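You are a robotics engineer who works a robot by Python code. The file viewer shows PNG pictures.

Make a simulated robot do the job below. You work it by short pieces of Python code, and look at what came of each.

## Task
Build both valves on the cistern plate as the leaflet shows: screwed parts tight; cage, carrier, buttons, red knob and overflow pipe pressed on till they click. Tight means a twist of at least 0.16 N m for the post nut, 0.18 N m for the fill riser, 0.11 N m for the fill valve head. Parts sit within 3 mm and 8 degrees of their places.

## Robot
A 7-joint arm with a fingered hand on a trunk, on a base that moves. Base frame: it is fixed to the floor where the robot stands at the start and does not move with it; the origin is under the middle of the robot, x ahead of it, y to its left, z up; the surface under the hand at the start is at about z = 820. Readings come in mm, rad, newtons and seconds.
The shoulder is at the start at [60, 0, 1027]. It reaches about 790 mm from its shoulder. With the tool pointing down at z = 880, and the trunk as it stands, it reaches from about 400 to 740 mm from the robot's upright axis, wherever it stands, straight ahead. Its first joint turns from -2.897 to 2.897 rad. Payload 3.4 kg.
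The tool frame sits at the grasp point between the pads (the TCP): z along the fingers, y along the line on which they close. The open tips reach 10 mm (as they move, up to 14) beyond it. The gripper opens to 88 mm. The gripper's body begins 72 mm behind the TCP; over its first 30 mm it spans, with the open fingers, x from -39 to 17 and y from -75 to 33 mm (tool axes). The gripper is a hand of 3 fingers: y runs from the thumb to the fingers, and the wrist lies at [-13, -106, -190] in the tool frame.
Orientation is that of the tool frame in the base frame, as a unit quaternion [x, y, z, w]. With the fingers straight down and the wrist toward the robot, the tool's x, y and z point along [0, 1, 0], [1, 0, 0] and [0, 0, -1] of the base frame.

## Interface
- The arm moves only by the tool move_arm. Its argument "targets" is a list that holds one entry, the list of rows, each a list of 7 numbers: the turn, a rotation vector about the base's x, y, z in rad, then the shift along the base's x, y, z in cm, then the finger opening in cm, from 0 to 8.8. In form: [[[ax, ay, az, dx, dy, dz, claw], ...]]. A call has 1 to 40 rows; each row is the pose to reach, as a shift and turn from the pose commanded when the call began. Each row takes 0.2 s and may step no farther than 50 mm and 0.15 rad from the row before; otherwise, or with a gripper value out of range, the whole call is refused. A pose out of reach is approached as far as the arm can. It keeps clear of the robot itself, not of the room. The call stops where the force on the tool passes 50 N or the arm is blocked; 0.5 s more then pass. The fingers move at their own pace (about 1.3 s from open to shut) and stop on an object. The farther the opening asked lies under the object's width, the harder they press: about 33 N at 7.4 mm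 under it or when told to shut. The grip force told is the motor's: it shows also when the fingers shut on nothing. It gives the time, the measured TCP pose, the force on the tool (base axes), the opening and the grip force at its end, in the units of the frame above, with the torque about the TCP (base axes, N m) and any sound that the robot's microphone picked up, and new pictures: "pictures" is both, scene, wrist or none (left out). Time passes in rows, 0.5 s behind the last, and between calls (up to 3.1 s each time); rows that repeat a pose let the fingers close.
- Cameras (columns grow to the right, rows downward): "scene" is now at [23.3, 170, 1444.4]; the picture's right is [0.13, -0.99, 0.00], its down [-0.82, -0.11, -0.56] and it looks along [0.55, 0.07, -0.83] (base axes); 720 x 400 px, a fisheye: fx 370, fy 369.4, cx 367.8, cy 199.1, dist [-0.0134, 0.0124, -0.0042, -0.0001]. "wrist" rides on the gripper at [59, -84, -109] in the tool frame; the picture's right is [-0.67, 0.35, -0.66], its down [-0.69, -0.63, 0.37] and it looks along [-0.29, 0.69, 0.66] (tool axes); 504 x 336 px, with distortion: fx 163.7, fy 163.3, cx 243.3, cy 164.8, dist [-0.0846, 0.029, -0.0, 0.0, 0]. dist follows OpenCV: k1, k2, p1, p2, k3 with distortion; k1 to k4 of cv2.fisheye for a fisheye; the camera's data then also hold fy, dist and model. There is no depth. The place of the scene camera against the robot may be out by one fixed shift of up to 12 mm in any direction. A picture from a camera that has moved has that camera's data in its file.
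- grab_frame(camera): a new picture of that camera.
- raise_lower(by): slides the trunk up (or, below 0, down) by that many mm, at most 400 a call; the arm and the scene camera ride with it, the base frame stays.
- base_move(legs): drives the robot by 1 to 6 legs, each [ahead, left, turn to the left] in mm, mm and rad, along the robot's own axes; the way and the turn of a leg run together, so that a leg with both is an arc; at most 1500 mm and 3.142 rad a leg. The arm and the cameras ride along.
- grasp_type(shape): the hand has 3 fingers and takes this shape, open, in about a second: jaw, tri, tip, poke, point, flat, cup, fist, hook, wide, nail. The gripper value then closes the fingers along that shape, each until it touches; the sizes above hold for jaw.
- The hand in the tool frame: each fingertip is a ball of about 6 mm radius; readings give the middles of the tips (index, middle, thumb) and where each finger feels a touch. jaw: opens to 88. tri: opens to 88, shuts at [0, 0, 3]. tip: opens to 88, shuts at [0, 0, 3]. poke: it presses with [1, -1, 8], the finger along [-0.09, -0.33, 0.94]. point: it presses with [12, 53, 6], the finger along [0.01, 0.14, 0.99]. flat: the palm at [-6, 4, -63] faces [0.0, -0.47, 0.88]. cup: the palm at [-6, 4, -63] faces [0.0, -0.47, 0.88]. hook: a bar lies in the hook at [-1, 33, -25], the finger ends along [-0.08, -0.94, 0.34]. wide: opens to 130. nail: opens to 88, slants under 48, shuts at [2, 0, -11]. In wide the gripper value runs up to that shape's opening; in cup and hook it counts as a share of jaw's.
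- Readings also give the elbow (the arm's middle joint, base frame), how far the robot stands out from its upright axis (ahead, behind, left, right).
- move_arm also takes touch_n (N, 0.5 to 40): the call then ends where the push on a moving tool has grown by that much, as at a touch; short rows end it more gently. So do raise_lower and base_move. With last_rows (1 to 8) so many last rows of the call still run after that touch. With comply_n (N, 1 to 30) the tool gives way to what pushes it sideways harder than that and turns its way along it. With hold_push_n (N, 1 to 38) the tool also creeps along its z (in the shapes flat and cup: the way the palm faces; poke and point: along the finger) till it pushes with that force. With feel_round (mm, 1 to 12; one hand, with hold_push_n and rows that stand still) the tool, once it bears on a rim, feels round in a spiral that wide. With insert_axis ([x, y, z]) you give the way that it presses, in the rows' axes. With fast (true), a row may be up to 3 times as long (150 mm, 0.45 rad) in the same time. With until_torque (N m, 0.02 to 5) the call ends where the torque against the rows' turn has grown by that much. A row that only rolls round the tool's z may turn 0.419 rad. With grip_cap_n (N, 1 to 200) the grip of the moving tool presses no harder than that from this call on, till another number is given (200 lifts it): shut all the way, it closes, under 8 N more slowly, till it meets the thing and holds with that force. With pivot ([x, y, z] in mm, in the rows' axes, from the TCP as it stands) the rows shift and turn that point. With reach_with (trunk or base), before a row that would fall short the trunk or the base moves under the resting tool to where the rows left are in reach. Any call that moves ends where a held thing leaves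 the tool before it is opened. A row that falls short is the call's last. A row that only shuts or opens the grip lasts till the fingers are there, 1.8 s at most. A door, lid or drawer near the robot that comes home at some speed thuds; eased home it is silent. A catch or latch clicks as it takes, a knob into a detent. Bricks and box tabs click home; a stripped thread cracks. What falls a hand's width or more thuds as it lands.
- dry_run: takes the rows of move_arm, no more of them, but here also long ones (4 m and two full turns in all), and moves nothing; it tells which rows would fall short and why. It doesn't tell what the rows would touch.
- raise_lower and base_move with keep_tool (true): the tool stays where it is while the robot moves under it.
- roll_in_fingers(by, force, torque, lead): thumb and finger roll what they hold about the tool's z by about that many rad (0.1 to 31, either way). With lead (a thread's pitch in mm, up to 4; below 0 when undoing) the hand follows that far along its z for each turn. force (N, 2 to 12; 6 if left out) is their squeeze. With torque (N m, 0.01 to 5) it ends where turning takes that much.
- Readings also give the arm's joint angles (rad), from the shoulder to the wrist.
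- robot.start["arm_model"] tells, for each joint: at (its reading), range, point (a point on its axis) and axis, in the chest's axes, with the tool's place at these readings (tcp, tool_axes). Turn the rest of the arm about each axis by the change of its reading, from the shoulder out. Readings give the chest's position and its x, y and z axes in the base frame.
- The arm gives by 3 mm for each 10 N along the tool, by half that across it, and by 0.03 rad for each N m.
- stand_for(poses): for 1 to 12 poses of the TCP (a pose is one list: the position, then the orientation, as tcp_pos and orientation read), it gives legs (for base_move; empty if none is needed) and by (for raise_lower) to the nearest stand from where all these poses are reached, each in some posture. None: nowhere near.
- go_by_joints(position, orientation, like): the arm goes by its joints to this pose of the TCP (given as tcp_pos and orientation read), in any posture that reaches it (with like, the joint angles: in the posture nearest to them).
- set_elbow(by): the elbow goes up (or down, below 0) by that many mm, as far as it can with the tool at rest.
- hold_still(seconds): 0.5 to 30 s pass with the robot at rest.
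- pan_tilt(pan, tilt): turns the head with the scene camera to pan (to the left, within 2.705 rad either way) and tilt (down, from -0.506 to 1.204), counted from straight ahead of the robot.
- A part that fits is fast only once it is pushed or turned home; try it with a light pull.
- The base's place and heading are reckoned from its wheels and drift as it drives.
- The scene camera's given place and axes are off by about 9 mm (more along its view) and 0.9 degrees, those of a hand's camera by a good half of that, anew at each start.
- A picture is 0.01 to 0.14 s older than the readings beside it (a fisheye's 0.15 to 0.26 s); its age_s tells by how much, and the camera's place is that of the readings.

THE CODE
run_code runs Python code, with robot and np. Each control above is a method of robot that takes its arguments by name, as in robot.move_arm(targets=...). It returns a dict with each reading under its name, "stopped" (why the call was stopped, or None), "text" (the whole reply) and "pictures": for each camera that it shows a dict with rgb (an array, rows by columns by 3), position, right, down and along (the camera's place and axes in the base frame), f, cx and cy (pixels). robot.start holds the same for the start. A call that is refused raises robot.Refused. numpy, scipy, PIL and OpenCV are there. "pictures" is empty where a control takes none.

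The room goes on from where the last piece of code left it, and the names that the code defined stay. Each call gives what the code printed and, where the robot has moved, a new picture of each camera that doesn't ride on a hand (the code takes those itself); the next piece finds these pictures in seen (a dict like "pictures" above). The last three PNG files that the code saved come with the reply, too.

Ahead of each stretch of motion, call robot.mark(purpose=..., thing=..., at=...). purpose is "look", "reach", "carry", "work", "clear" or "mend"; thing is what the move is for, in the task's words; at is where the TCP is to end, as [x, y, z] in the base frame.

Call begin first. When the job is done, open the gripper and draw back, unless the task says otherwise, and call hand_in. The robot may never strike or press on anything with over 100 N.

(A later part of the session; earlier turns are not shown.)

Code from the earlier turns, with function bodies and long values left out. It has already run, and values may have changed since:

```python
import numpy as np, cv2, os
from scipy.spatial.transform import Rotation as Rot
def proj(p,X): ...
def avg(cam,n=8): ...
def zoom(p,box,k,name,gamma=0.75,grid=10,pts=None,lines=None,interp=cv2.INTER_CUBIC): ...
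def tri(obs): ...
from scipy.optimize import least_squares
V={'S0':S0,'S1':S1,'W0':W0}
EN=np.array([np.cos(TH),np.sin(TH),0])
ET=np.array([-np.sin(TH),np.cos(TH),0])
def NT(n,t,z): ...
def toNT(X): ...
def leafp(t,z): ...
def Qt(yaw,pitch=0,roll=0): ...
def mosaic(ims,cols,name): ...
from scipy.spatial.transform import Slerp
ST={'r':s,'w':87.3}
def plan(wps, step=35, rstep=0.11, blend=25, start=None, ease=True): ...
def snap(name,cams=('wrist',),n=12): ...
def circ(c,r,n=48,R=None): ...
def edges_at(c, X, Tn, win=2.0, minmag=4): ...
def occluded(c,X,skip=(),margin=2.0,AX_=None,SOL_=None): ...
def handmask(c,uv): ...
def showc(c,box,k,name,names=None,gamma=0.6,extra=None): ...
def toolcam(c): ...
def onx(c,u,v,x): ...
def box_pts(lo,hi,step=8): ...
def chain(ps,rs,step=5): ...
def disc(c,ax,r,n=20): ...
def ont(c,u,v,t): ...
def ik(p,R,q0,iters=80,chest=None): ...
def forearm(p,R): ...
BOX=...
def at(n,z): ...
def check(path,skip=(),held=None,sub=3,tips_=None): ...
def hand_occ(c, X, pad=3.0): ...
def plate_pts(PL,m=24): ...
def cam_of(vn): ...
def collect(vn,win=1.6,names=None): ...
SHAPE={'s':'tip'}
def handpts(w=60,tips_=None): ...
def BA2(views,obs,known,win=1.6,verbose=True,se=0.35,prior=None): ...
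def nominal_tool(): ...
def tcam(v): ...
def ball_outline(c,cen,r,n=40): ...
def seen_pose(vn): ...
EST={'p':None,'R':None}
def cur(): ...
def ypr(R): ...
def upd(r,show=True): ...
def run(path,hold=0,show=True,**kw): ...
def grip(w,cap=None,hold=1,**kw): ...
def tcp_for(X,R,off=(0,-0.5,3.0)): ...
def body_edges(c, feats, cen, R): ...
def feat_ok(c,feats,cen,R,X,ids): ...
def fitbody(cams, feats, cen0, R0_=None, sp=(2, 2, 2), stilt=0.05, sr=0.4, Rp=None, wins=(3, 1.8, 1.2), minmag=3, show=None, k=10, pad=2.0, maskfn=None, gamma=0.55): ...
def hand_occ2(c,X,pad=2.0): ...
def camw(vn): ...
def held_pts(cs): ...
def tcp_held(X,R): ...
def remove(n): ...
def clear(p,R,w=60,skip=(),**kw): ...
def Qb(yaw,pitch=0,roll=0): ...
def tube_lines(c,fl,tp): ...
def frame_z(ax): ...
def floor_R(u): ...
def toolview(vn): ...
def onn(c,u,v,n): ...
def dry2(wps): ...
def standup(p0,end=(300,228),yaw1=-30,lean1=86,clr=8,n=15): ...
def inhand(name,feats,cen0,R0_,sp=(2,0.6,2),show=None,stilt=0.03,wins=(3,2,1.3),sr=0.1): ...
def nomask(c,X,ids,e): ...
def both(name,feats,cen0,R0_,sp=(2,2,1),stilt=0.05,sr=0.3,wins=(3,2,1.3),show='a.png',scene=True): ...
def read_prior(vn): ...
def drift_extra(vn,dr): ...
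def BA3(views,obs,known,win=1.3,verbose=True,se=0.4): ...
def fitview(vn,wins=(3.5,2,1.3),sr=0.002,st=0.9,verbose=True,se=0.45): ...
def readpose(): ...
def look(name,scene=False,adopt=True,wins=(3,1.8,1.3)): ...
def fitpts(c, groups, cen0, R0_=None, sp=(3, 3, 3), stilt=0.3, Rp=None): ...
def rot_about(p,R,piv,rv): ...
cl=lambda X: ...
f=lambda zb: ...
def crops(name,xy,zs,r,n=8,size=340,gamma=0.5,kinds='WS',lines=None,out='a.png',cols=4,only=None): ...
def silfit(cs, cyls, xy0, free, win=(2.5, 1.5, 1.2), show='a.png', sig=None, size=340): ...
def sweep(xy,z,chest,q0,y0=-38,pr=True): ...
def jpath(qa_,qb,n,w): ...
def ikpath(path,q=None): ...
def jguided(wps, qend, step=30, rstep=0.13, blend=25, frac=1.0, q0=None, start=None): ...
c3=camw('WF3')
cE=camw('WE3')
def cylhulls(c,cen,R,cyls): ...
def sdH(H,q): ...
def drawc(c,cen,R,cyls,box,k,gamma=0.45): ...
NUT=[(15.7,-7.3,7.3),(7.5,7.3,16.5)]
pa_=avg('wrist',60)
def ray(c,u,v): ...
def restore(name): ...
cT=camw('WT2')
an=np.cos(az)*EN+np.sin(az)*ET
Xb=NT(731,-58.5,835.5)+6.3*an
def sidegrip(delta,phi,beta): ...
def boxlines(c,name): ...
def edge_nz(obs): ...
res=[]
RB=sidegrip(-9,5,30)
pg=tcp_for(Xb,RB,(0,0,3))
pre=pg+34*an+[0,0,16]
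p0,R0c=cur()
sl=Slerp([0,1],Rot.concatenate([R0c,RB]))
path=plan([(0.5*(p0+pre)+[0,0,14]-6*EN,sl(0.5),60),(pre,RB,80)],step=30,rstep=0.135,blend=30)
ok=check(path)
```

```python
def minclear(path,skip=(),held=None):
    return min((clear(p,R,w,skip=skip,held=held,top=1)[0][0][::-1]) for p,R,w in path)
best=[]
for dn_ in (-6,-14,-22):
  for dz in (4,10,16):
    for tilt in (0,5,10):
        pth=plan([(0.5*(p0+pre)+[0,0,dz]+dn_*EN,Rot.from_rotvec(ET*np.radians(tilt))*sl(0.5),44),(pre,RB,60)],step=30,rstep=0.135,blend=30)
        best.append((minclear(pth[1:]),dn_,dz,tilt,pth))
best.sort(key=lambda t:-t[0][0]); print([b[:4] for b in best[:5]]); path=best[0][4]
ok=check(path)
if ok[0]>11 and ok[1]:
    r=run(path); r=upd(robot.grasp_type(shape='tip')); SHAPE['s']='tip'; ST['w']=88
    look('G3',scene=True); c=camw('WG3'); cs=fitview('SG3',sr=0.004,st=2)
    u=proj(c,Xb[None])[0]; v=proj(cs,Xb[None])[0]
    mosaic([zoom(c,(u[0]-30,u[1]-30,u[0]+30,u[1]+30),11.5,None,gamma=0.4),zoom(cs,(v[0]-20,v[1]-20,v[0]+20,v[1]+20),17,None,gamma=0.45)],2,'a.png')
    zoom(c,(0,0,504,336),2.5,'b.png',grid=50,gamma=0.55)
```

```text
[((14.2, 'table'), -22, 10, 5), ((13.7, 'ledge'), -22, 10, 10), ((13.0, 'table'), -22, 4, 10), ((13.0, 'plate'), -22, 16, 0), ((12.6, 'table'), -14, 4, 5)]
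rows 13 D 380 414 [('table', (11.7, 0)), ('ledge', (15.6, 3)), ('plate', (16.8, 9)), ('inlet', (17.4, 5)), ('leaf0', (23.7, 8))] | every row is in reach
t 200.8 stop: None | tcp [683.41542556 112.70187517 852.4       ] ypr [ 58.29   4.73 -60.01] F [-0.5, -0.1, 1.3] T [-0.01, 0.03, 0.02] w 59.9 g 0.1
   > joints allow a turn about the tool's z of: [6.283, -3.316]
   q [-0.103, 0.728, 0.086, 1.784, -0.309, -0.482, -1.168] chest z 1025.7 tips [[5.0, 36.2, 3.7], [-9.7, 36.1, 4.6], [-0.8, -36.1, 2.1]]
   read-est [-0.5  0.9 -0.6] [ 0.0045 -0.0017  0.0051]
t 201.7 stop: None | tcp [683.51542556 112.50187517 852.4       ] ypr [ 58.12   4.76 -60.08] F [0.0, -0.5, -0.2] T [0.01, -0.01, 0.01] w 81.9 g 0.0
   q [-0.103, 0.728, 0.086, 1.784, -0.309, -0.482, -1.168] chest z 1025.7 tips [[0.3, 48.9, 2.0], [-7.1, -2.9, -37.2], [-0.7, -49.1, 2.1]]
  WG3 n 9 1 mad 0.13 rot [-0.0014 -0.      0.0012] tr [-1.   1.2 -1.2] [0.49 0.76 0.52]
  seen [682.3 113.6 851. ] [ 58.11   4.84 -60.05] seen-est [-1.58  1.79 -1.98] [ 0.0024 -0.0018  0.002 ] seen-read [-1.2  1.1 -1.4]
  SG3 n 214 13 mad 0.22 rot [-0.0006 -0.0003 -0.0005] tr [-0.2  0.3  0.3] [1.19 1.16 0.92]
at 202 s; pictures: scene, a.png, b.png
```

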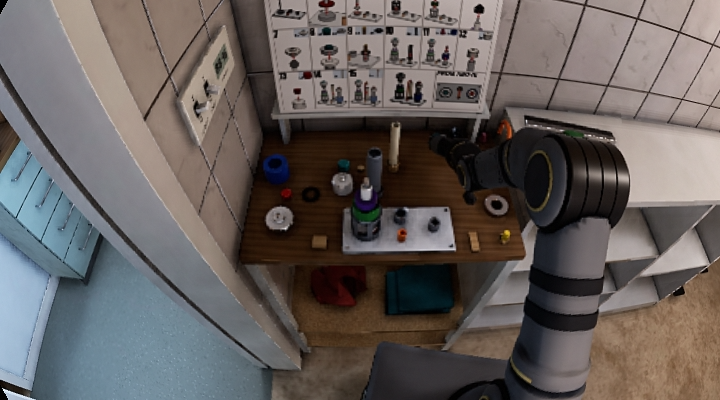

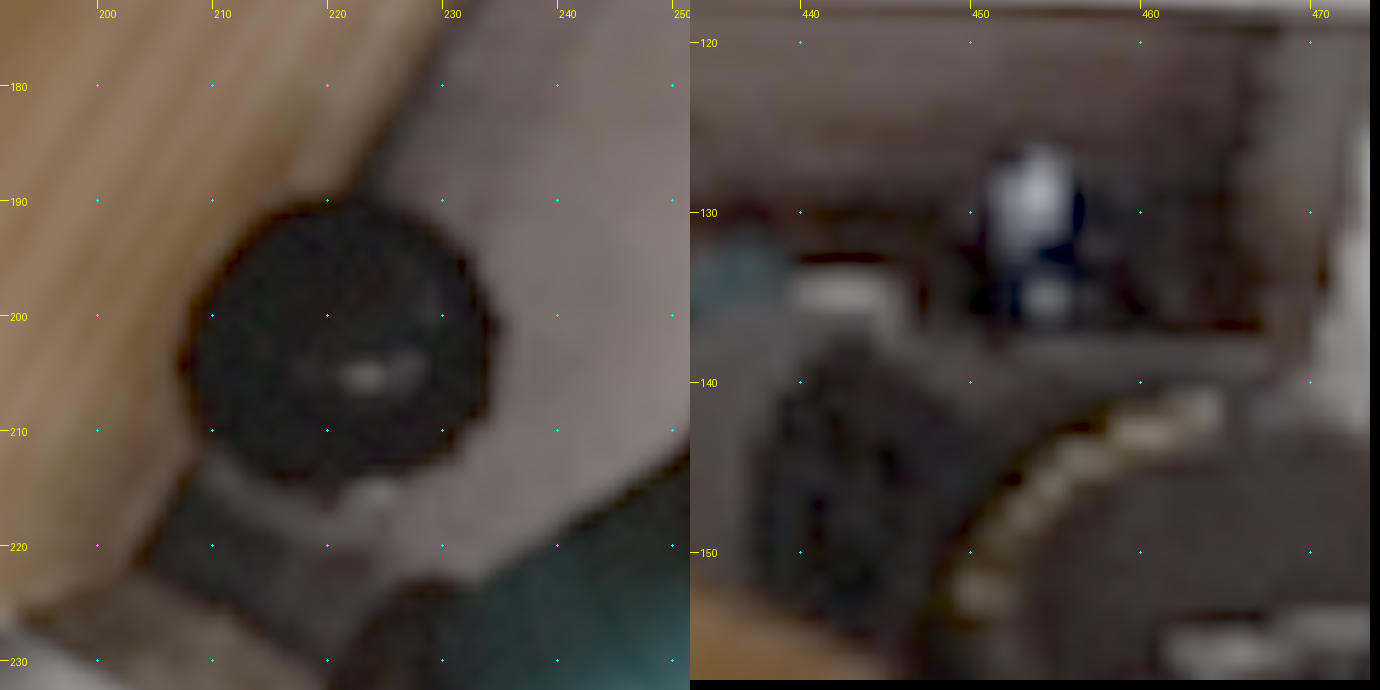

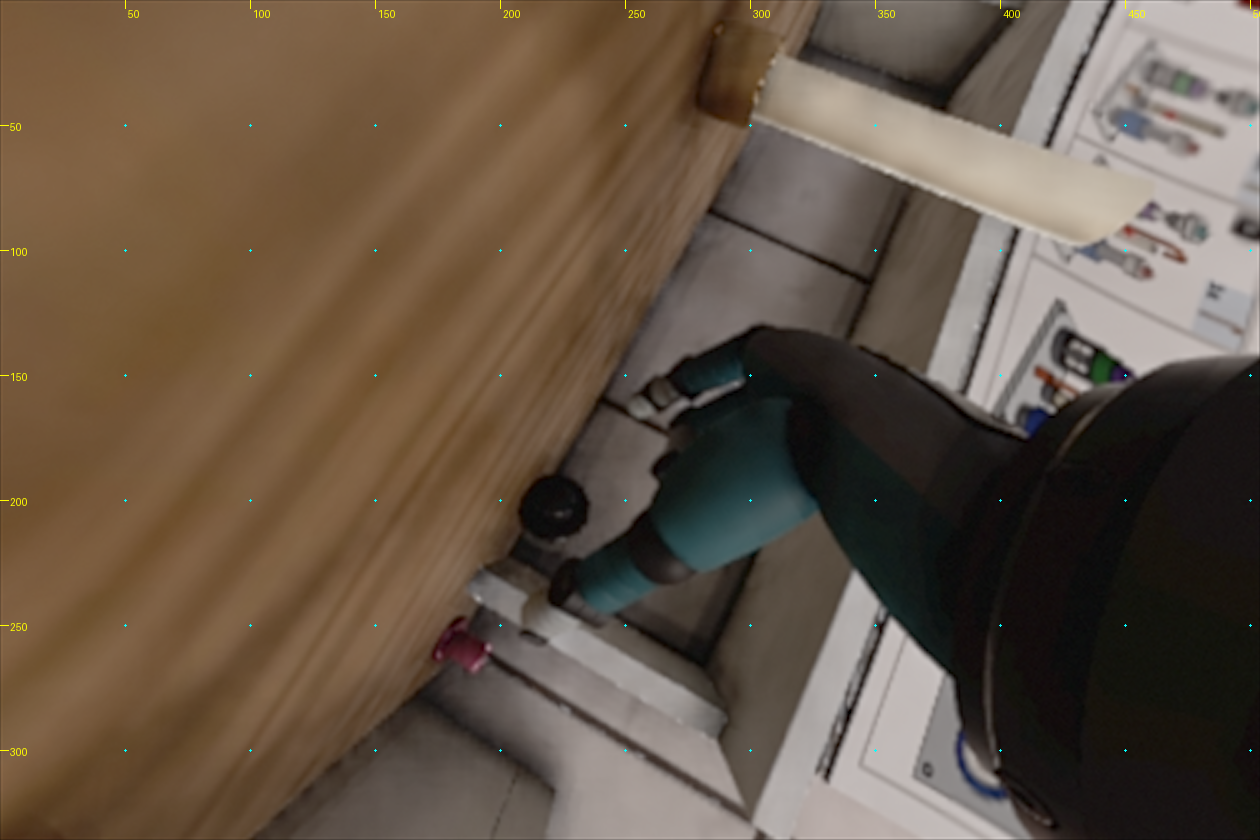

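```python
pb_=avg('wrist',50); g=np.asarray(pb_['rgb'],float).mean(2); cG=camw('WG3')
print(toNT(cG['position']))
Xf,e=tri([(c3,215.4,190.9),(cG,221.2,202.8)]); print('front',toNT(Xf).round(1),e)
Xt,e=tri([(c3,215.0,191.7),(cG,223.3,199.3)]); print('boss top',toNT(Xt).round(1),e)
for azd in (160,):
    a_=np.cos(np.radians(azd))*EN+np.sin(np.radians(azd))*ET; Rn=frame_z(a_); cenn=Xf-7.3*a_
    im=dict(cG,rgb=np.stack([np.clip(g/30,0,1)*255]*3,-1)); im3=dict(c3,rgb=np.stack([np.clip(np.asarray(pa_['rgb'],float).mean(2)/30,0,1)*255]*3,-1))
    mosaic([zoom(im,(201,183,241,223),11.5,None,gamma=0.7),drawc(im,cenn,Rn,NUT,(201,183,241,223),11.5,0.7),drawc(im3,cenn,Rn,NUT,(196,170,236,210),11.5,0.7)],3,'a.png')
```

```text
[541.93431056 -46.15331369 861.49196443]
front [726.8 -57.  835.6] [1.0, 1.0]
boss top [716.2 -52.2 837.1] [0.9, 0.9]
at 202 s; pictures: a.png
```

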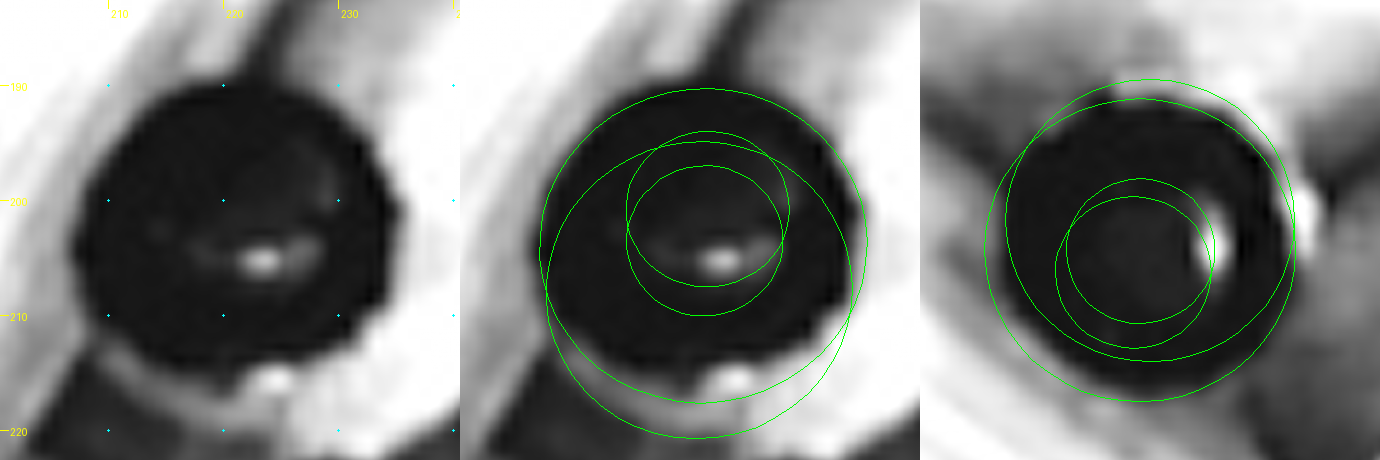

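```python
az=np.radians(158); an=np.cos(az)*EN+np.sin(az)*ET; Xf=NT(728,-57.3,835.5); Xb=Xf+6.0*an+[0,0,0.5]
RB=sidegrip(-6,7,30); pg=tcp_for(Xb,RB,(0,0.3,3)); p0,R0c=cur()
path=[(p0+(pg+12*an+[0,0,3]-p0)*u,RB,w) for u,w in ((0.25,70),(0.55,52),(0.8,38),(1,30))]+[(pg+6*an+[0,0,1],RB,27),(pg+2*an,RB,27),(pg,RB,27)]
ok=check(path)
if ok[0]>5 and ok[1]:
    r=run(path); snap('H3'); c=camw if False else None
    zoom(V['WH3'],(205,160,285,230),12,'a.png',gamma=0.4)
```

```text
rows 7 D 416 448 [('table', (7.2, 5)), ('chrome', (13.0, 5)), ('ledge', (17.8, 6)), ('legR', (19.4, 6)), ('plate', (27.2, 0))] | every row is in reach
t 203.9 stop: None | tcp [715.21542556 103.30187517 840.2       ] ypr [ 61.84   7.29 -60.14] F [0.2, 0.0, 0.2] T [0.03, -0.01, 0.0] w 26.4 g 0.0
   > joints allow a turn about the tool's z of: [6.283, -2.967]
   q [-0.003, 0.846, 0.157, 1.606, -0.545, -0.394, -1.082] chest z 1025.7 tips [[0.3, 16.7, 2.9], [-7.5, -3.4, -40.3], [0.1, -18.9, 1.9]]
   read-est [ 0.9 -2.4  2.7] [-0.0055 -0.001  -0.0025]
at 204 s; pictures: scene, a.png
```

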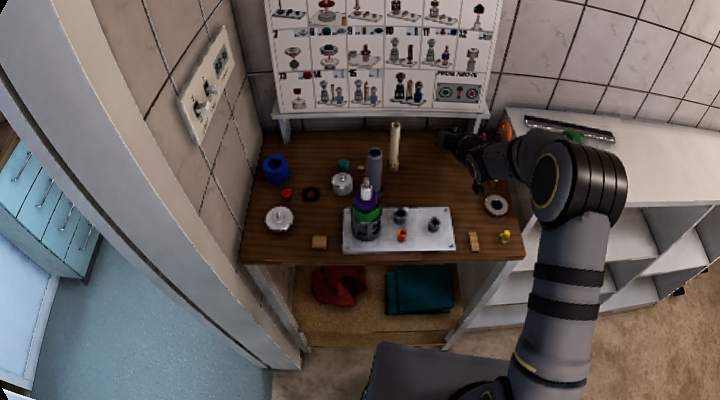

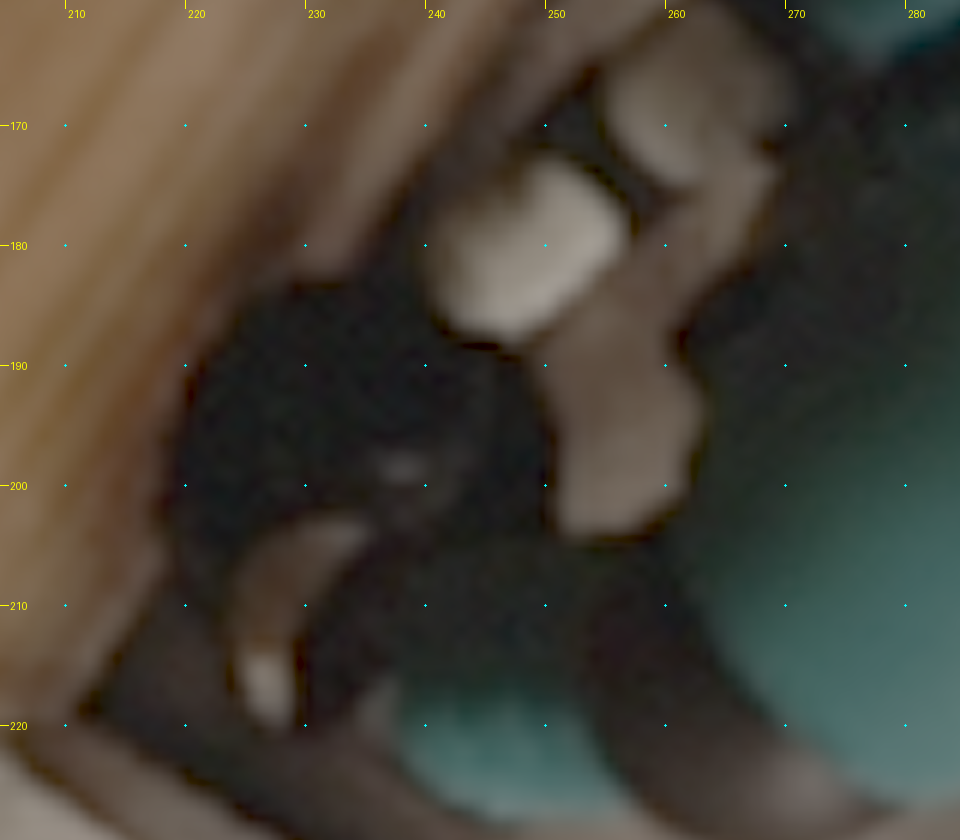

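```python
ct=toolview('WH3'); p,R=cur(); at_=R.inv().apply(an); upt=R.inv().apply([0,0,1.])
g=np.asarray(avg('wrist',40)['rgb'],float).mean(2); im=dict(ct,rgb=np.stack([np.clip(g/30,0,1)*255]*3,-1))
ims=[]
for D in (151,156,160):
    X=ct['position']+ray(ct,234.6,198.6)*D; B=X+6*at_-[0,0,3]; print(D,X.round(1),'boss pinch pt rel tips: along axis',(B@at_).round(1),'up',(B@upt).round(1),'y',B[1].round(1))
    if D==156: ims=[zoom(im,(212,176,258,222),14,None,gamma=0.7),drawc(im,X-7.3*at_,frame_z(at_),[(15.2,-7.3,7.3),(7.3,7.3,16.5)],(212,176,258,222),14,0.7)]
print('expected',R.inv().apply(Xf-p).round(1), np.linalg.norm(R.inv().apply(Xf-p)-ct['position']))
mosaic(ims,2,'a.png')
```

```text
151 [ 0.1 -4.4  5.8] boss pinch pt rel tips: along axis 4.2 up -1.0 y -5.0
156 [-1.8 -1.7  9.5] boss pinch pt rel tips: along axis -0.3 up -1.5 y -2.3
160 [-3.3  0.4 12.6] boss pinch pt rel tips: along axis -3.9 up -1.9 y -0.2
expected [-2.6  1.   8.4] 156.9188009772113
at 204 s; pictures: a.png
```

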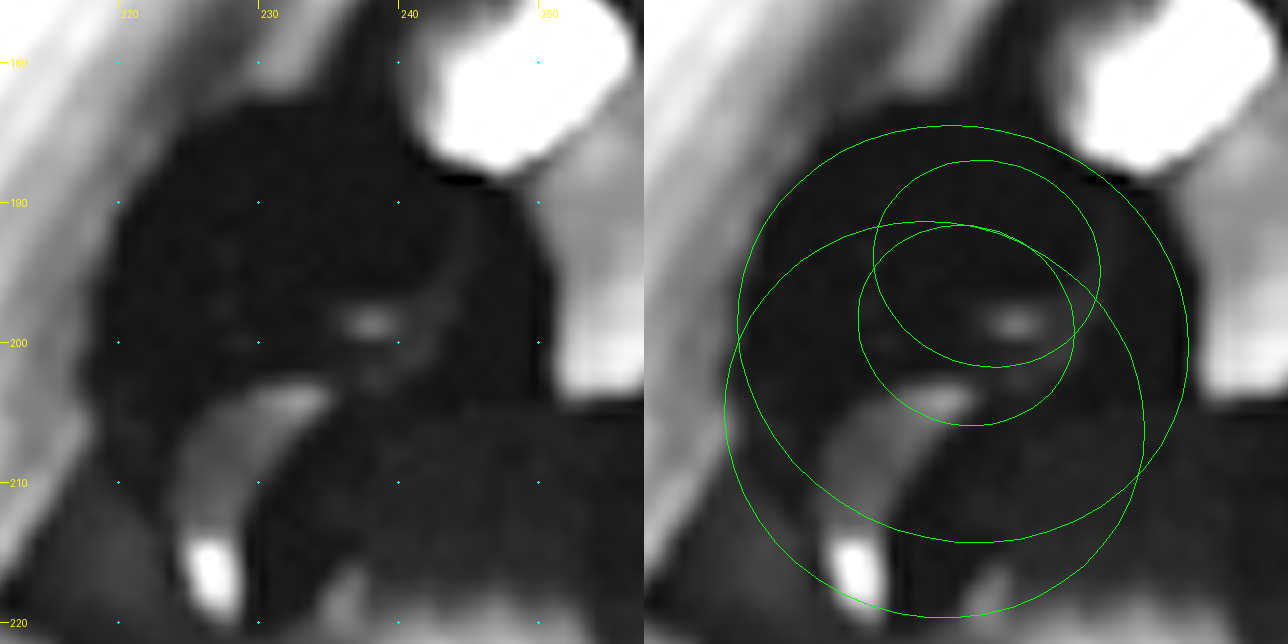

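```python
p,R=cur(); p1=p+[0,0,-0.9]+R.apply([0,-1.0,0])
r=run([(p1,R,22),(p1,R,5)],grip_cap_n=3)
snap('I3'); zoom(V['WI3'],(205,160,285,230),12,'a.png',gamma=0.4)
```

```text
t 205.3 stop: None | tcp [716.01542556 101.90187517 838.7       ] ypr [ 61.8    7.12 -60.22] F [0.0, 0.3, 0.4] T [0.0, -0.03, 0.03] w 12.2 g 3.2
   > touch: [[-3.0, 15.1, 9.7], -, [-2.7, -14.3, 7.0]]
   > joints allow a turn about the tool's z of: [6.283, -2.967]
   q [0.0, 0.85, 0.157, 1.602, -0.548, -0.398, -1.082] chest z 1025.8 tips [[0.3, 13.4, 4.1], [-6.9, -2.7, -43.8], [0.1, -15.2, 2.2]]
   read-est [ 1.9 -2.8  2. ] [-0.003  -0.0031 -0.003 ]
at 205 s; pictures: scene, a.png
```

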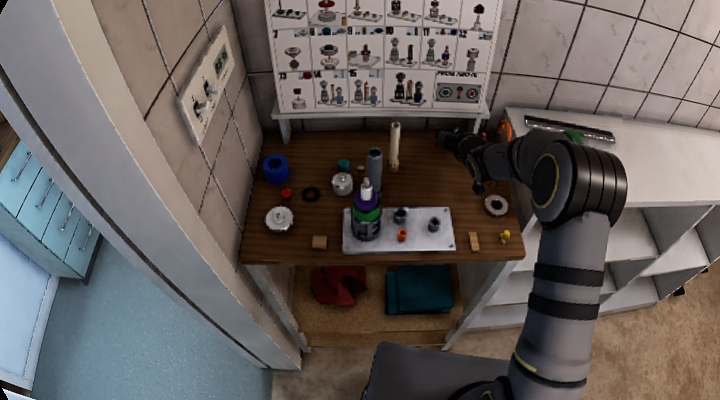

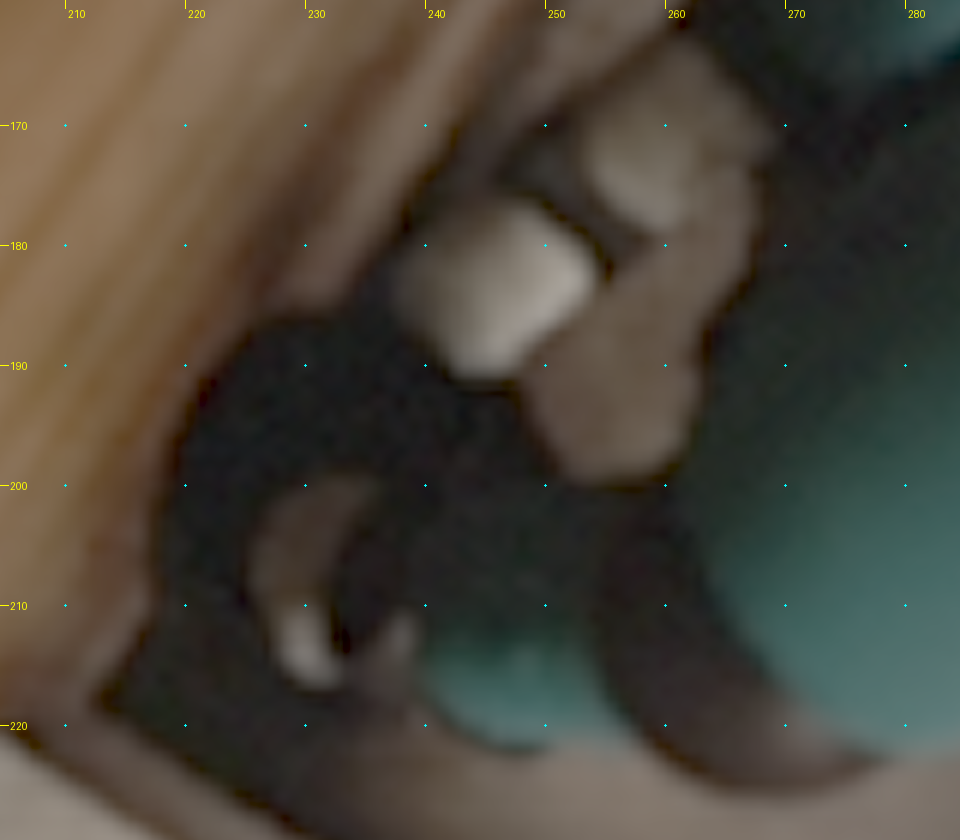

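```python
p,R=cur()
r=run([(p+d*an,R,5) for d in (0.4,0.9,1.6,3,6,10,15)])
snap('J3'); mosaic([zoom(V[k],(205,160,285,230),8.7,None,gamma=0.4) for k in ('WI3','WJ3')],2,'a.png')
```

```text
t 207.4 stop: None | tcp [700.61542556 103.50187517 837.8       ] ypr [ 61.84   7.29 -60.14] F [0.0, -0.6, 0.4] T [0.01, -0.03, 0.0] w 11.5 g 3.4
   > touch: [[-2.7, 14.2, 9.9], -, [-2.6, -14.5, 8.1]]
   > joints allow a turn about the tool's z of: [6.283, -3.142]
   q [-0.026, 0.81, 0.133, 1.679, -0.499, -0.435, -1.11] chest z 1025.7 tips [[-0.1, 12.9, 4.2], [-6.9, -2.7, -43.8], [0.1, -15.2, 2.2]]
   read-est [ 1.4 -3.7  1.1] [-0.0055 -0.001  -0.0025]
at 207 s; pictures: scene, a.png
```

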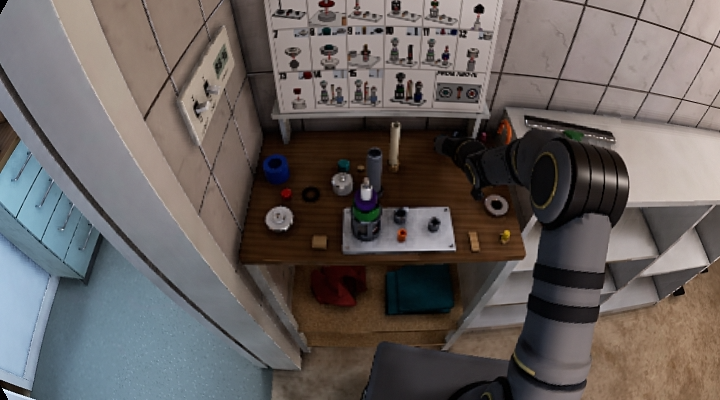

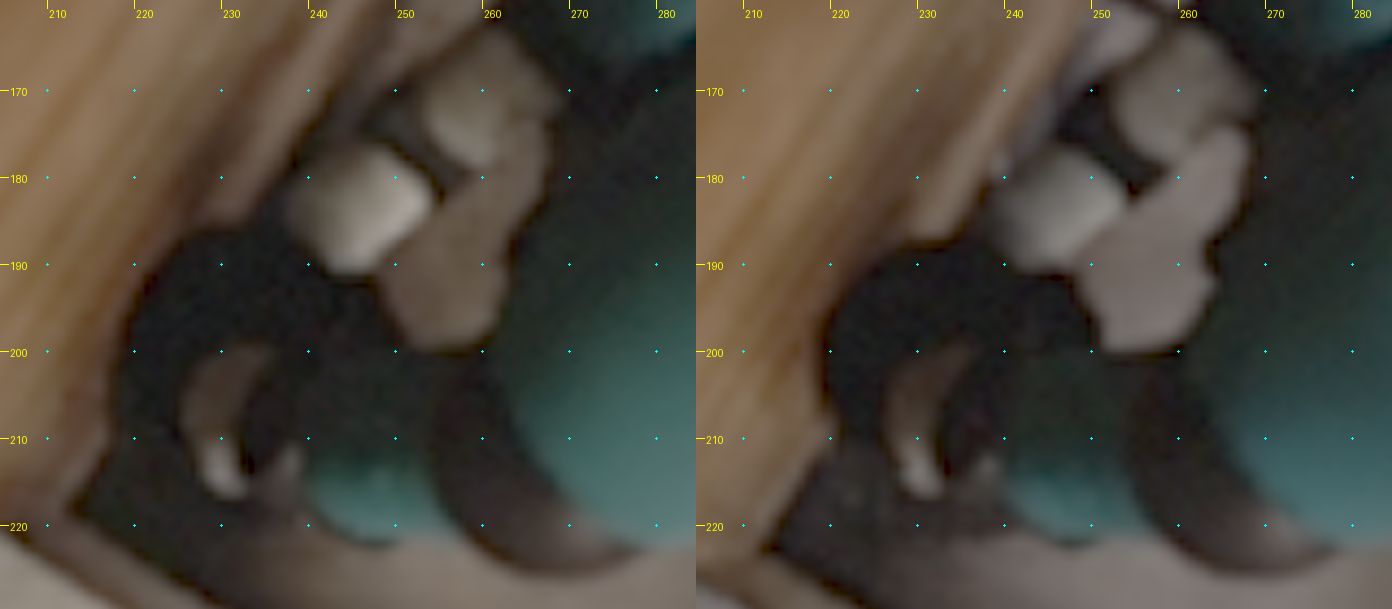

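```python
EST['p'],EST['R']=readpose(); p0,R0c=cur()
a_t=R0c.inv().apply(an); print(a_t); a_t=np.array([a_t[0],0.05,a_t[2]]); a_t/=np.linalg.norm(a_t)
HELD={'p':np.array([0,-1,3.])-21*a_t,'R':frame_z(a_t)}; hp=held_pts([(15.5,0,14.6)])
def upright(R):  # the nearest hand orientation that holds the part plumb
    v=(R*HELD['R']).apply([0,0,1.]); k=np.cross(v,[0,0,1.]); s=np.linalg.norm(k)
    return Rot.from_rotvec(k/max(s,1e-9)*np.arctan2(s,v[2]))*R
for yaw1 in (0,20,35):
    R1=upright(Qt(yaw1,0,30)); XD=NT(585,-5,819.6); p1=tcp_held(XD,R1)
    pA=NT(645,-32,840.5); sl=Slerp([0,1],Rot.concatenate([R0c,R1]))
    wps=[(p0+4*an+[0,0,1.5],R0c,5),(pA,sl(0.04),5),(NT(603,-12,851),sl(0.38),5),(p1+[0,0,8],sl(0.8),5),(p1+[0,0,2.5],R1,5)]
    path=plan(wps,step=22,rstep=0.125,blend=12); print(yaw1,ypr(R1)); check(path,held=hp,skip=('table',)); print(ikpath(path)[::3,4:].round(1).T)
    print([round(float((p+R.apply(hp[:,:3]))[:,2].min()-1-819.6),1) for p,R,w in path])
```

```text
[ 0.50682808 -0.1064211  -0.855453  ]
0 [-0.02 -2.88 30.65]
rows 19 D 359 430 [('chrome', (10.2, 0)), ('plate', (19.3, 3)), ('legR', (19.9, 0)), ('under', (21.6, 0)), ('inlet', (21.6, 5))] | every row is in reach
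[[-0.5 -0.4 -0.4 -0.7 -1.  -1.  -0.8]
 [-0.5 -0.5 -0.4 -0.2 -0.1  0.1  0.2]
 [-1.1 -1.  -0.7 -0.1  0.4  0.5  0.4]]
[2.9, 3.2, 3.2, 3.2, 3.3, 3.5, 3.8, 4.3, 4.4, 3.5, 3.0, 2.7, 2.8, 3.2, 3.7, 3.2, 2.7, 2.5, 2.5]
20 [19.98 -2.88 30.65]
rows 18 D 372 439 [('hookbase', (9.0, 17)), ('chrome', (10.1, 0)), ('legR', (19.9, 0)), ('under', (21.6, 0)), ('plate', (23.5, 3))] | every row is in reach
[[-0.5 -0.4 -0.7 -1.2 -0.7 -0.3]
 [-0.5 -0.5 -0.3  0.1  0.3  0.5]
 [-1.1 -1.  -0.5 -0.1 -0.4 -0.5]]
[2.9, 3.2, 3.1, 3.1, 3.1, 3.4, 3.9, 4.4, 4.0, 3.2, 2.8, 2.8, 3.1, 3.7, 3.4, 2.8, 2.5, 2.5]
35 [34.98 -2.88 30.65]
rows 17 D 375 480 [('hookbase', (-12.3, 15)), ('hook2', (1.2, 16)), ('chrome', (10.1, 0)), ('legR', (19.9, 0)), ('under', (21.6, 0))] | every row is in reach
[[-0.5 -0.5 -1.1 -0.8 -0.1  0.8]
 [-0.5 -0.5 -0.1  0.3  0.6  0.9]
 [-1.1 -1.  -0.3 -0.6 -0.9 -1.3]]
[2.9, 3.2, 3.1, 3.0, 3.0, 3.3, 4.0, 4.5, 3.7, 3.1, 2.9, 3.1, 3.7, 3.5, 2.8, 2.6, 2.5]
at 207 s; pictures: scene
```

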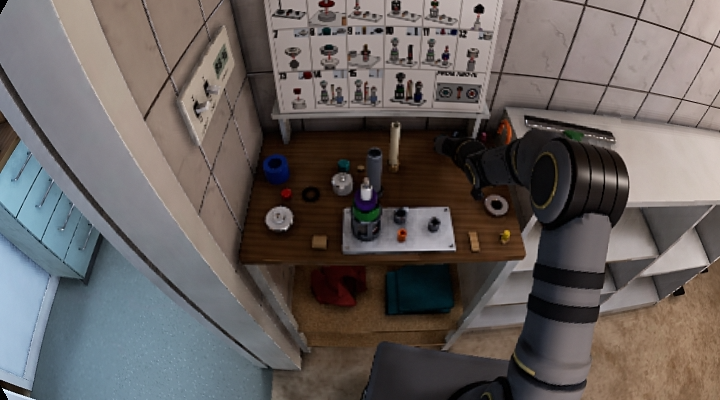

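```python
R1=upright(Qt(10,0,30)); XD=NT(585,0,819.6); p1=tcp_held(XD,R1); sl=Slerp([0,1],Rot.concatenate([R0c,R1]))
wps=[(p0+4*an+[0,0,1.5],R0c,5),(pA,sl(0.04),5),(NT(603,-9,851),sl(0.38),5),(p1+[0,0,8],sl(0.8),5),(p1+[0,0,3],R1,5)]
path=plan(wps,step=22,rstep=0.125,blend=12); ok=check(path,held=hp,skip=('table',))
if ok[0]>9 and ok[1]:
    robot.mark(purpose='mend',thing='post nut',at=[float(v) for v in p1])
    r=run(path); look('K3',scene=True); c=camw('WK3'); p,R=cur(); b=p+R.apply(HELD['p']); print(b)
    cs=fitview('SK3',sr=0.004,st=2); v=proj(cs,b[None])[0]
    mosaic([drawc(c,b,R*HELD['R'],[(15.2,0,14.6),(7.4,14.6,24)],(205,165,275,235),10,0.4),drawc(cs,b,R*HELD['R'],[(15.2,0,14.6),(7.4,14.6,24)],(v[0]-20,v[1]-24,v[0]+20,v[1]+16),17,0.45)],2,'a.png')
```

```text
rows 19 D 366 431 [('chrome', (10.1, 0)), ('legR', (19.8, 0)), ('plate', (21.1, 3)), ('under', (21.6, 0)), ('inlet', (25.7, 5))] | every row is in reach
t 209.2 stop: stopped in row 8: the held thing left the tool; the commanded pose is now the measured one | tcp [617.71542556 118.40187517 845.3       ] ypr [ 55.19  -0.51 -45.35] F [0.8, -0.1, 0.0] T [-0.01, -0.03, 0.0] w 7.9 g 3.0
   > joints allow a turn about the tool's z of: [5.76, -3.316]
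   > stopped in row 8: the held thing left the tool; the commanded pose is now the measured one
   q [0.021, 0.571, 0.22, 2.005, -0.415, -0.4, -0.892] chest z 1025.7 tips [[0.5, 7.1, 2.5], [-6.7, -2.7, -40.5], [0.4, -8.6, 2.1]]
  WK3 n 24 3 mad 0.18 rot [ 0.0009 -0.0003 -0.0013] tr [-0.9  0.1 -0.6] [0.28 0.38 0.31]
  seen [616.2 118.7 844.2] [ 55.14  -0.55 -45.37] seen-est [-1.49  0.27 -1.09] [ 0.0005 -0.0006 -0.0009] seen-read [-1.5  0.3 -1.1]
[636.29868846 108.35520894 837.01266687]
  SK3 n 211 13 mad 0.22 rot [-0.0003 -0.0008 -0.0016] tr [-1.2 -0.2  0.4] [1.2  1.18 0.92]
at 209 s; pictures: scene, a.png
```

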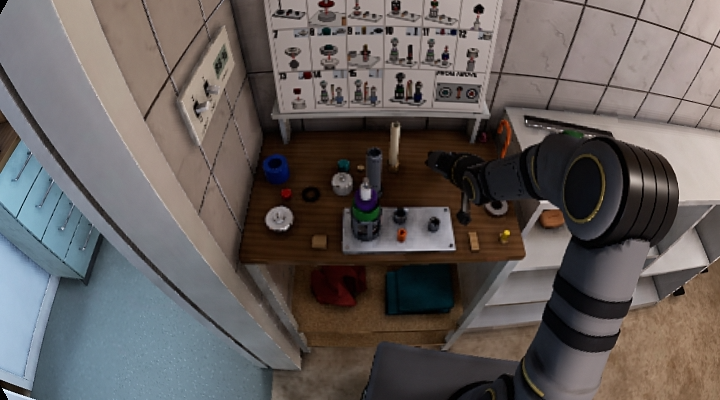

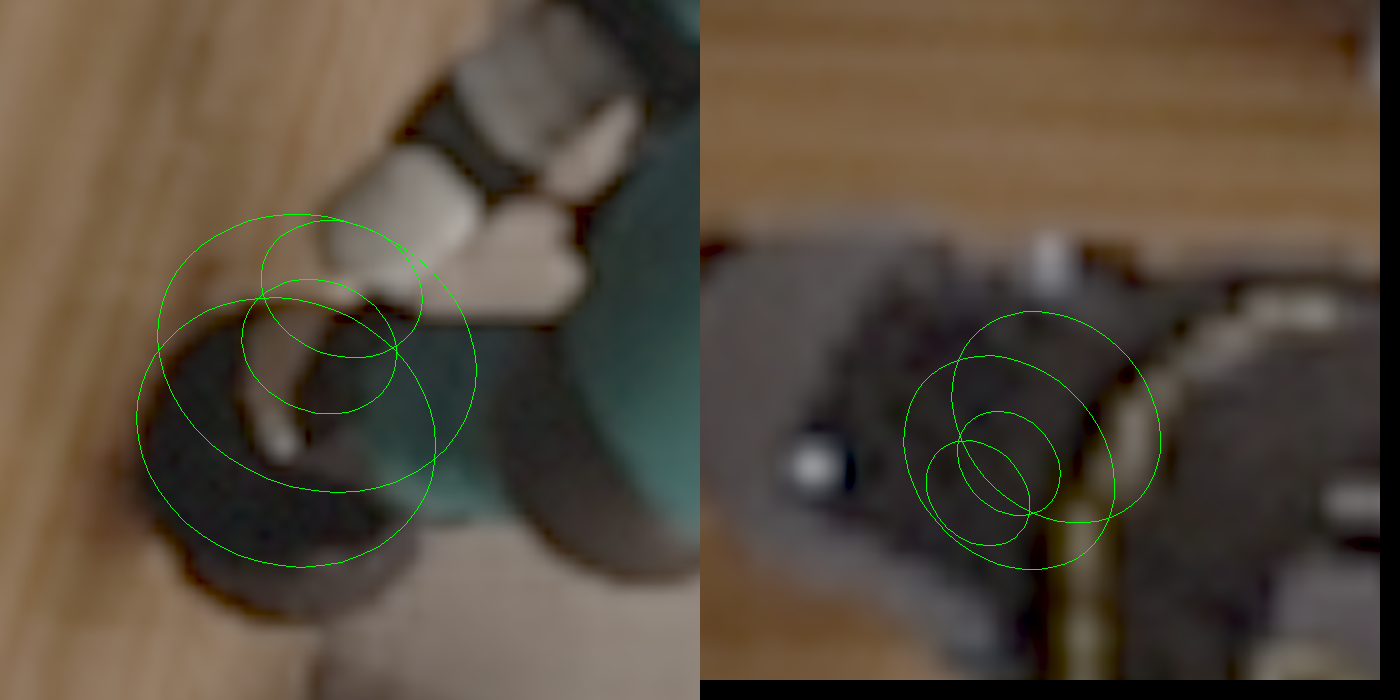

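```python
g=np.asarray(avg('wrist',40)['rgb'],float); c=camw('WK3'); print(toNT(c['position']))
im=dict(c,rgb=np.clip(g/50,0,1)*255)
mosaic([zoom(im,(208,185,258,235),14,None,gamma=0.6),zoom(c,(150,130,330,310),3.9,None,gamma=0.55,grid=50)],2,'a.png')
```

```text
[481.84353254 -22.48211559 877.65945836]
at 209 s; pictures: a.png
```

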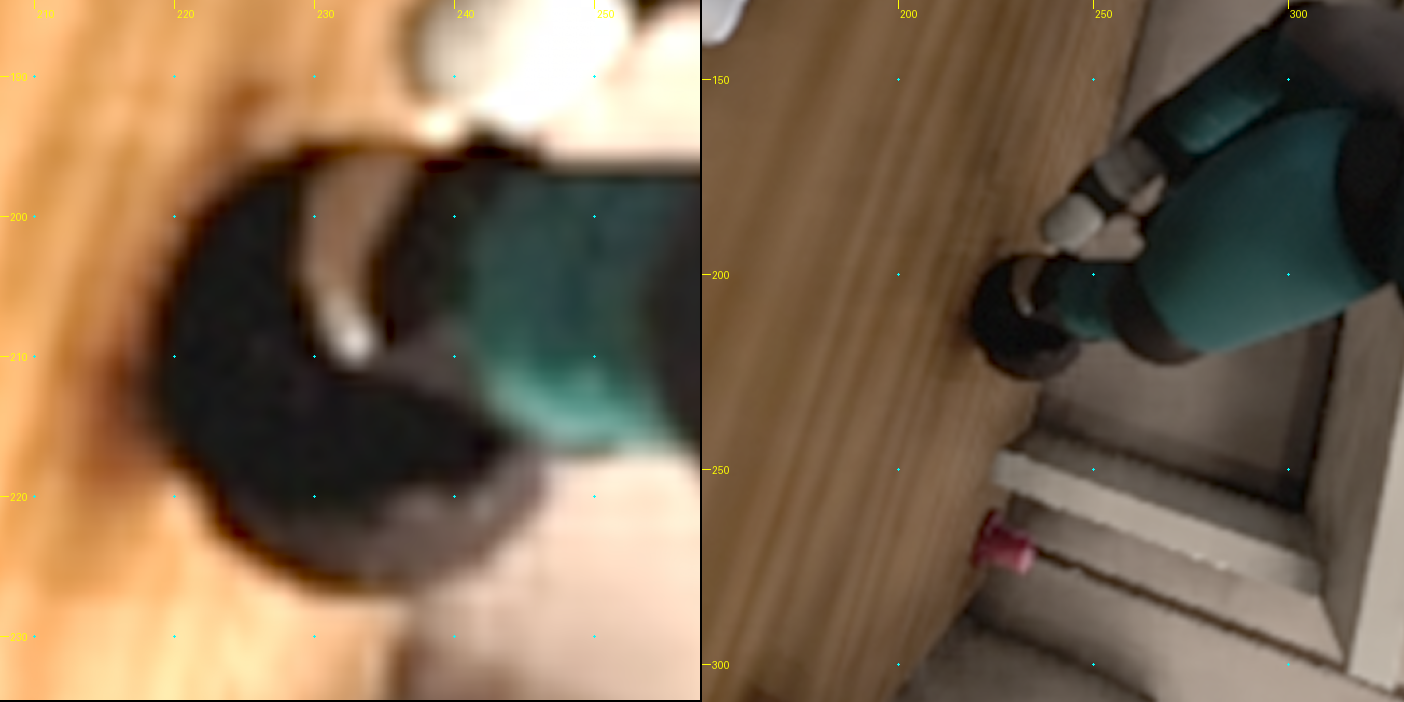

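```python
fr=np.array([(218.7,211),(219.6,205),(221.8,199.8),(226,196),(229,195),(220.5,217),(224,220.5),(229,222),(234,221.2),(239,219),(242.5,216.5)])
bk=np.array([(224,223),(228,225.8),(233,227),(238,226.3),(242.5,223.5),(246,219.5),(246.8,216.5)])
def geo(x): a_=np.cos(x[2])*EN+np.sin(x[2])*ET; return NT(x[0],x[1],819.6+x[3]),frame_z(a_)
def fn(x):
    cen,R=geo(x); r=[]
    for z,pts in ((7.3,fr),(-7.3,bk)):
        uv=proj(c,circ(cen+R.apply([0,0,z]),x[3],90,R)).astype(np.float32); r+=[cv2.pointPolygonTest(uv,(float(a),float(b)),True)/0.4 for a,b in pts]
    return np.r_[r,(x[3]-15.2)/0.15]
so=least_squares(fn,[655,-35,np.radians(155),15.2],jac=lambda x:np.stack([(fn(x+d)-fn(x-d))/2/d.max() for d in np.diag([.2,.2,.02,.05])],1)); print(so.x,np.degrees(so.x[2]),np.sqrt(np.diag(np.linalg.inv(so.jac.T@so.jac))),so.cost)
drawc(im,*geo(so.x),[(15.2,-7.3,7.3),(7.4,7.3,16.5)],(208,185,258,235),14,0.6).save('a.png'); print(toNT(cur()[0]))
```

```text
[656.9290783  -38.63933572   2.68435557  15.09482621] 153.80224490887068 [0.55094291 0.18783196 0.01925885 0.09122527] 12.523111939812425
[627.23618617 -19.70207702 844.20950027]
at 209 s; pictures: a.png
```

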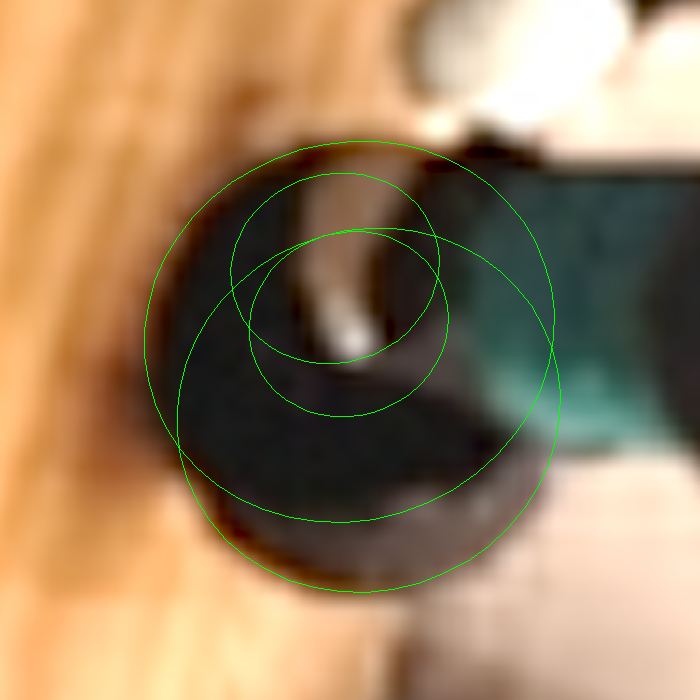

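```python
az=so.x[2]; an=np.cos(az)*EN+np.sin(az)*ET; Xc=NT(so.x[0],so.x[1],834.7)+0.5*an
RB=sidegrip(-2,0,45); pg=tcp_for(Xc,RB,(0,-0.7,3)); p0,R0c=cur()
path=[(p0+(pg-p0)*u,Slerp([0,1],Rot.concatenate([R0c,RB]))(min(1,u*2)),w) for u,w in ((0.05,22),(0.18,36),(0.4,42),(0.65,42),(0.88,42),(1,42))]
ok=check(path)
if ok[0]>5 and ok[1]:
    r=run(path); look('L3'); c=camw('WL3')
    drawc(c,Xc,frame_z(an),[(15.1,-7.3,7.3),(7.4,7.3,16.5)],(205,160,285,230),12,0.4).save('a.png')
    p,R=cur(); print(R.inv().apply(Xc-p), (Xc-p-R.apply([0,0,3]))[2])
```

```text
rows 6 D 369 404 [('table', (7.9, 5)), ('inlet', (24.3, 0)), ('plate', (28.8, 0)), ('under', (28.9, 5)), ('chrome', (37.7, 5))] | every row is in reach
t 210.9 stop: None | tcp [649.21542556 106.10187517 838.5       ] ypr [ 61.71   0.17 -45.49] F [0.1, -0.9, -0.5] T [-0.02, 0.0, -0.01] w 41.8 g 0.1
   > joints allow a turn about the tool's z of: [6.283, 0.0]
   q [0.236, 0.709, 0.386, 1.834, -0.834, -0.319, -0.716] chest z 1025.7 tips [[-0.3, 26.9, 3.9], [-6.9, -3.2, -39.9], [0.4, -28.5, 2.0]]
   read-est [ 2.2 -2.   1.7] [-0.0052 -0.0075 -0.0016]
  WL3 n 12 1 mad 0.2 rot [ 0.0007 -0.0001  0.0002] tr [-0.1  0.1  0.5] [0.58 0.88 0.53]
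  seen [648.8 106.7 839. ] [ 61.73   0.12 -45.47] seen-est [ 1.75 -1.4   2.2 ] [-0.0043 -0.0074 -0.0012] seen-read [-0.5  0.6  0.5]
[3.04096841 0.19350491 3.07369705] -2.2201016598125505
at 211 s; pictures: scene, a.png
```

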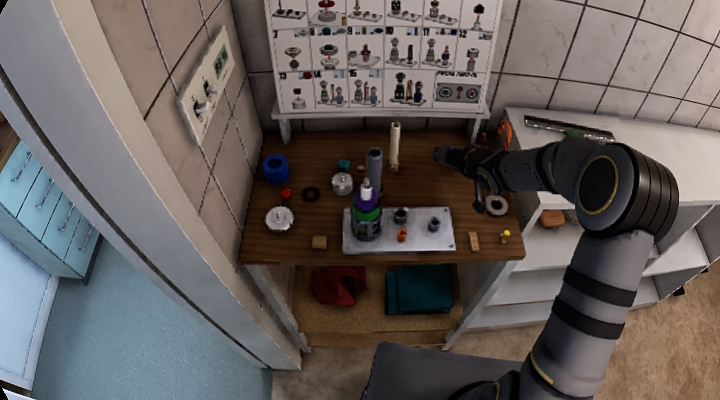

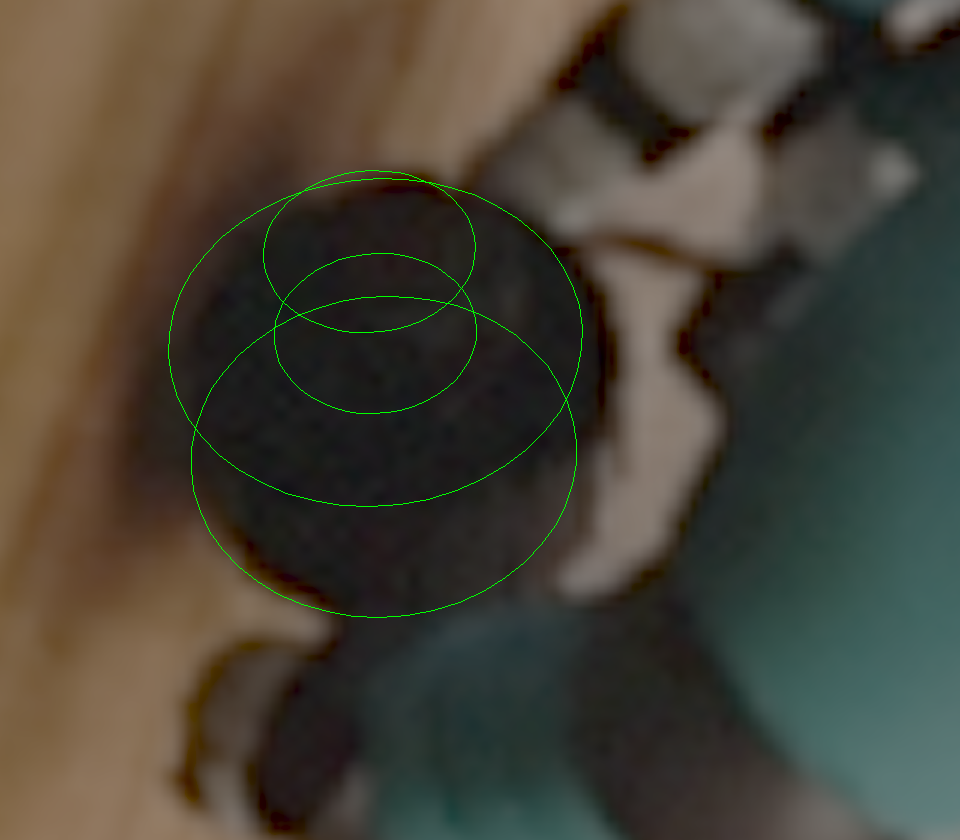

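```python
r=grip(18,cap=3,hold=0); snap('M3')
mosaic([zoom(V[k],(205,160,285,230),8.7,None,gamma=0.4) for k in ('WL3','WM3')],2,'a.png')
```

```text
t 212.0 stop: None | tcp [649.21542556 106.50187517 838.1       ] ypr [ 61.71   0.17 -45.49] F [0.8, 0.5, -0.9] T [0.01, 0.03, 0.01] w 29.4 g 2.9
   > mean force: [-0.06, 0.31, -0.2]
   > touch: [[-0.9, 15.7, 2.9], -, [0.7, -15.5, 2.8]]
   > joints allow a turn about the tool's z of: [6.283, 0.0]
   q [0.232, 0.709, 0.384, 1.834, -0.831, -0.321, -0.719] chest z 1025.7 tips [[0.1, 20.2, 2.6], [-7.6, -2.9, -44.4], [-0.2, -20.9, 1.7]]
   read-est [ 0.5 -0.2 -0.9] [-0.0009 -0.0001 -0.0004]
at 212 s; pictures: scene, a.png
```

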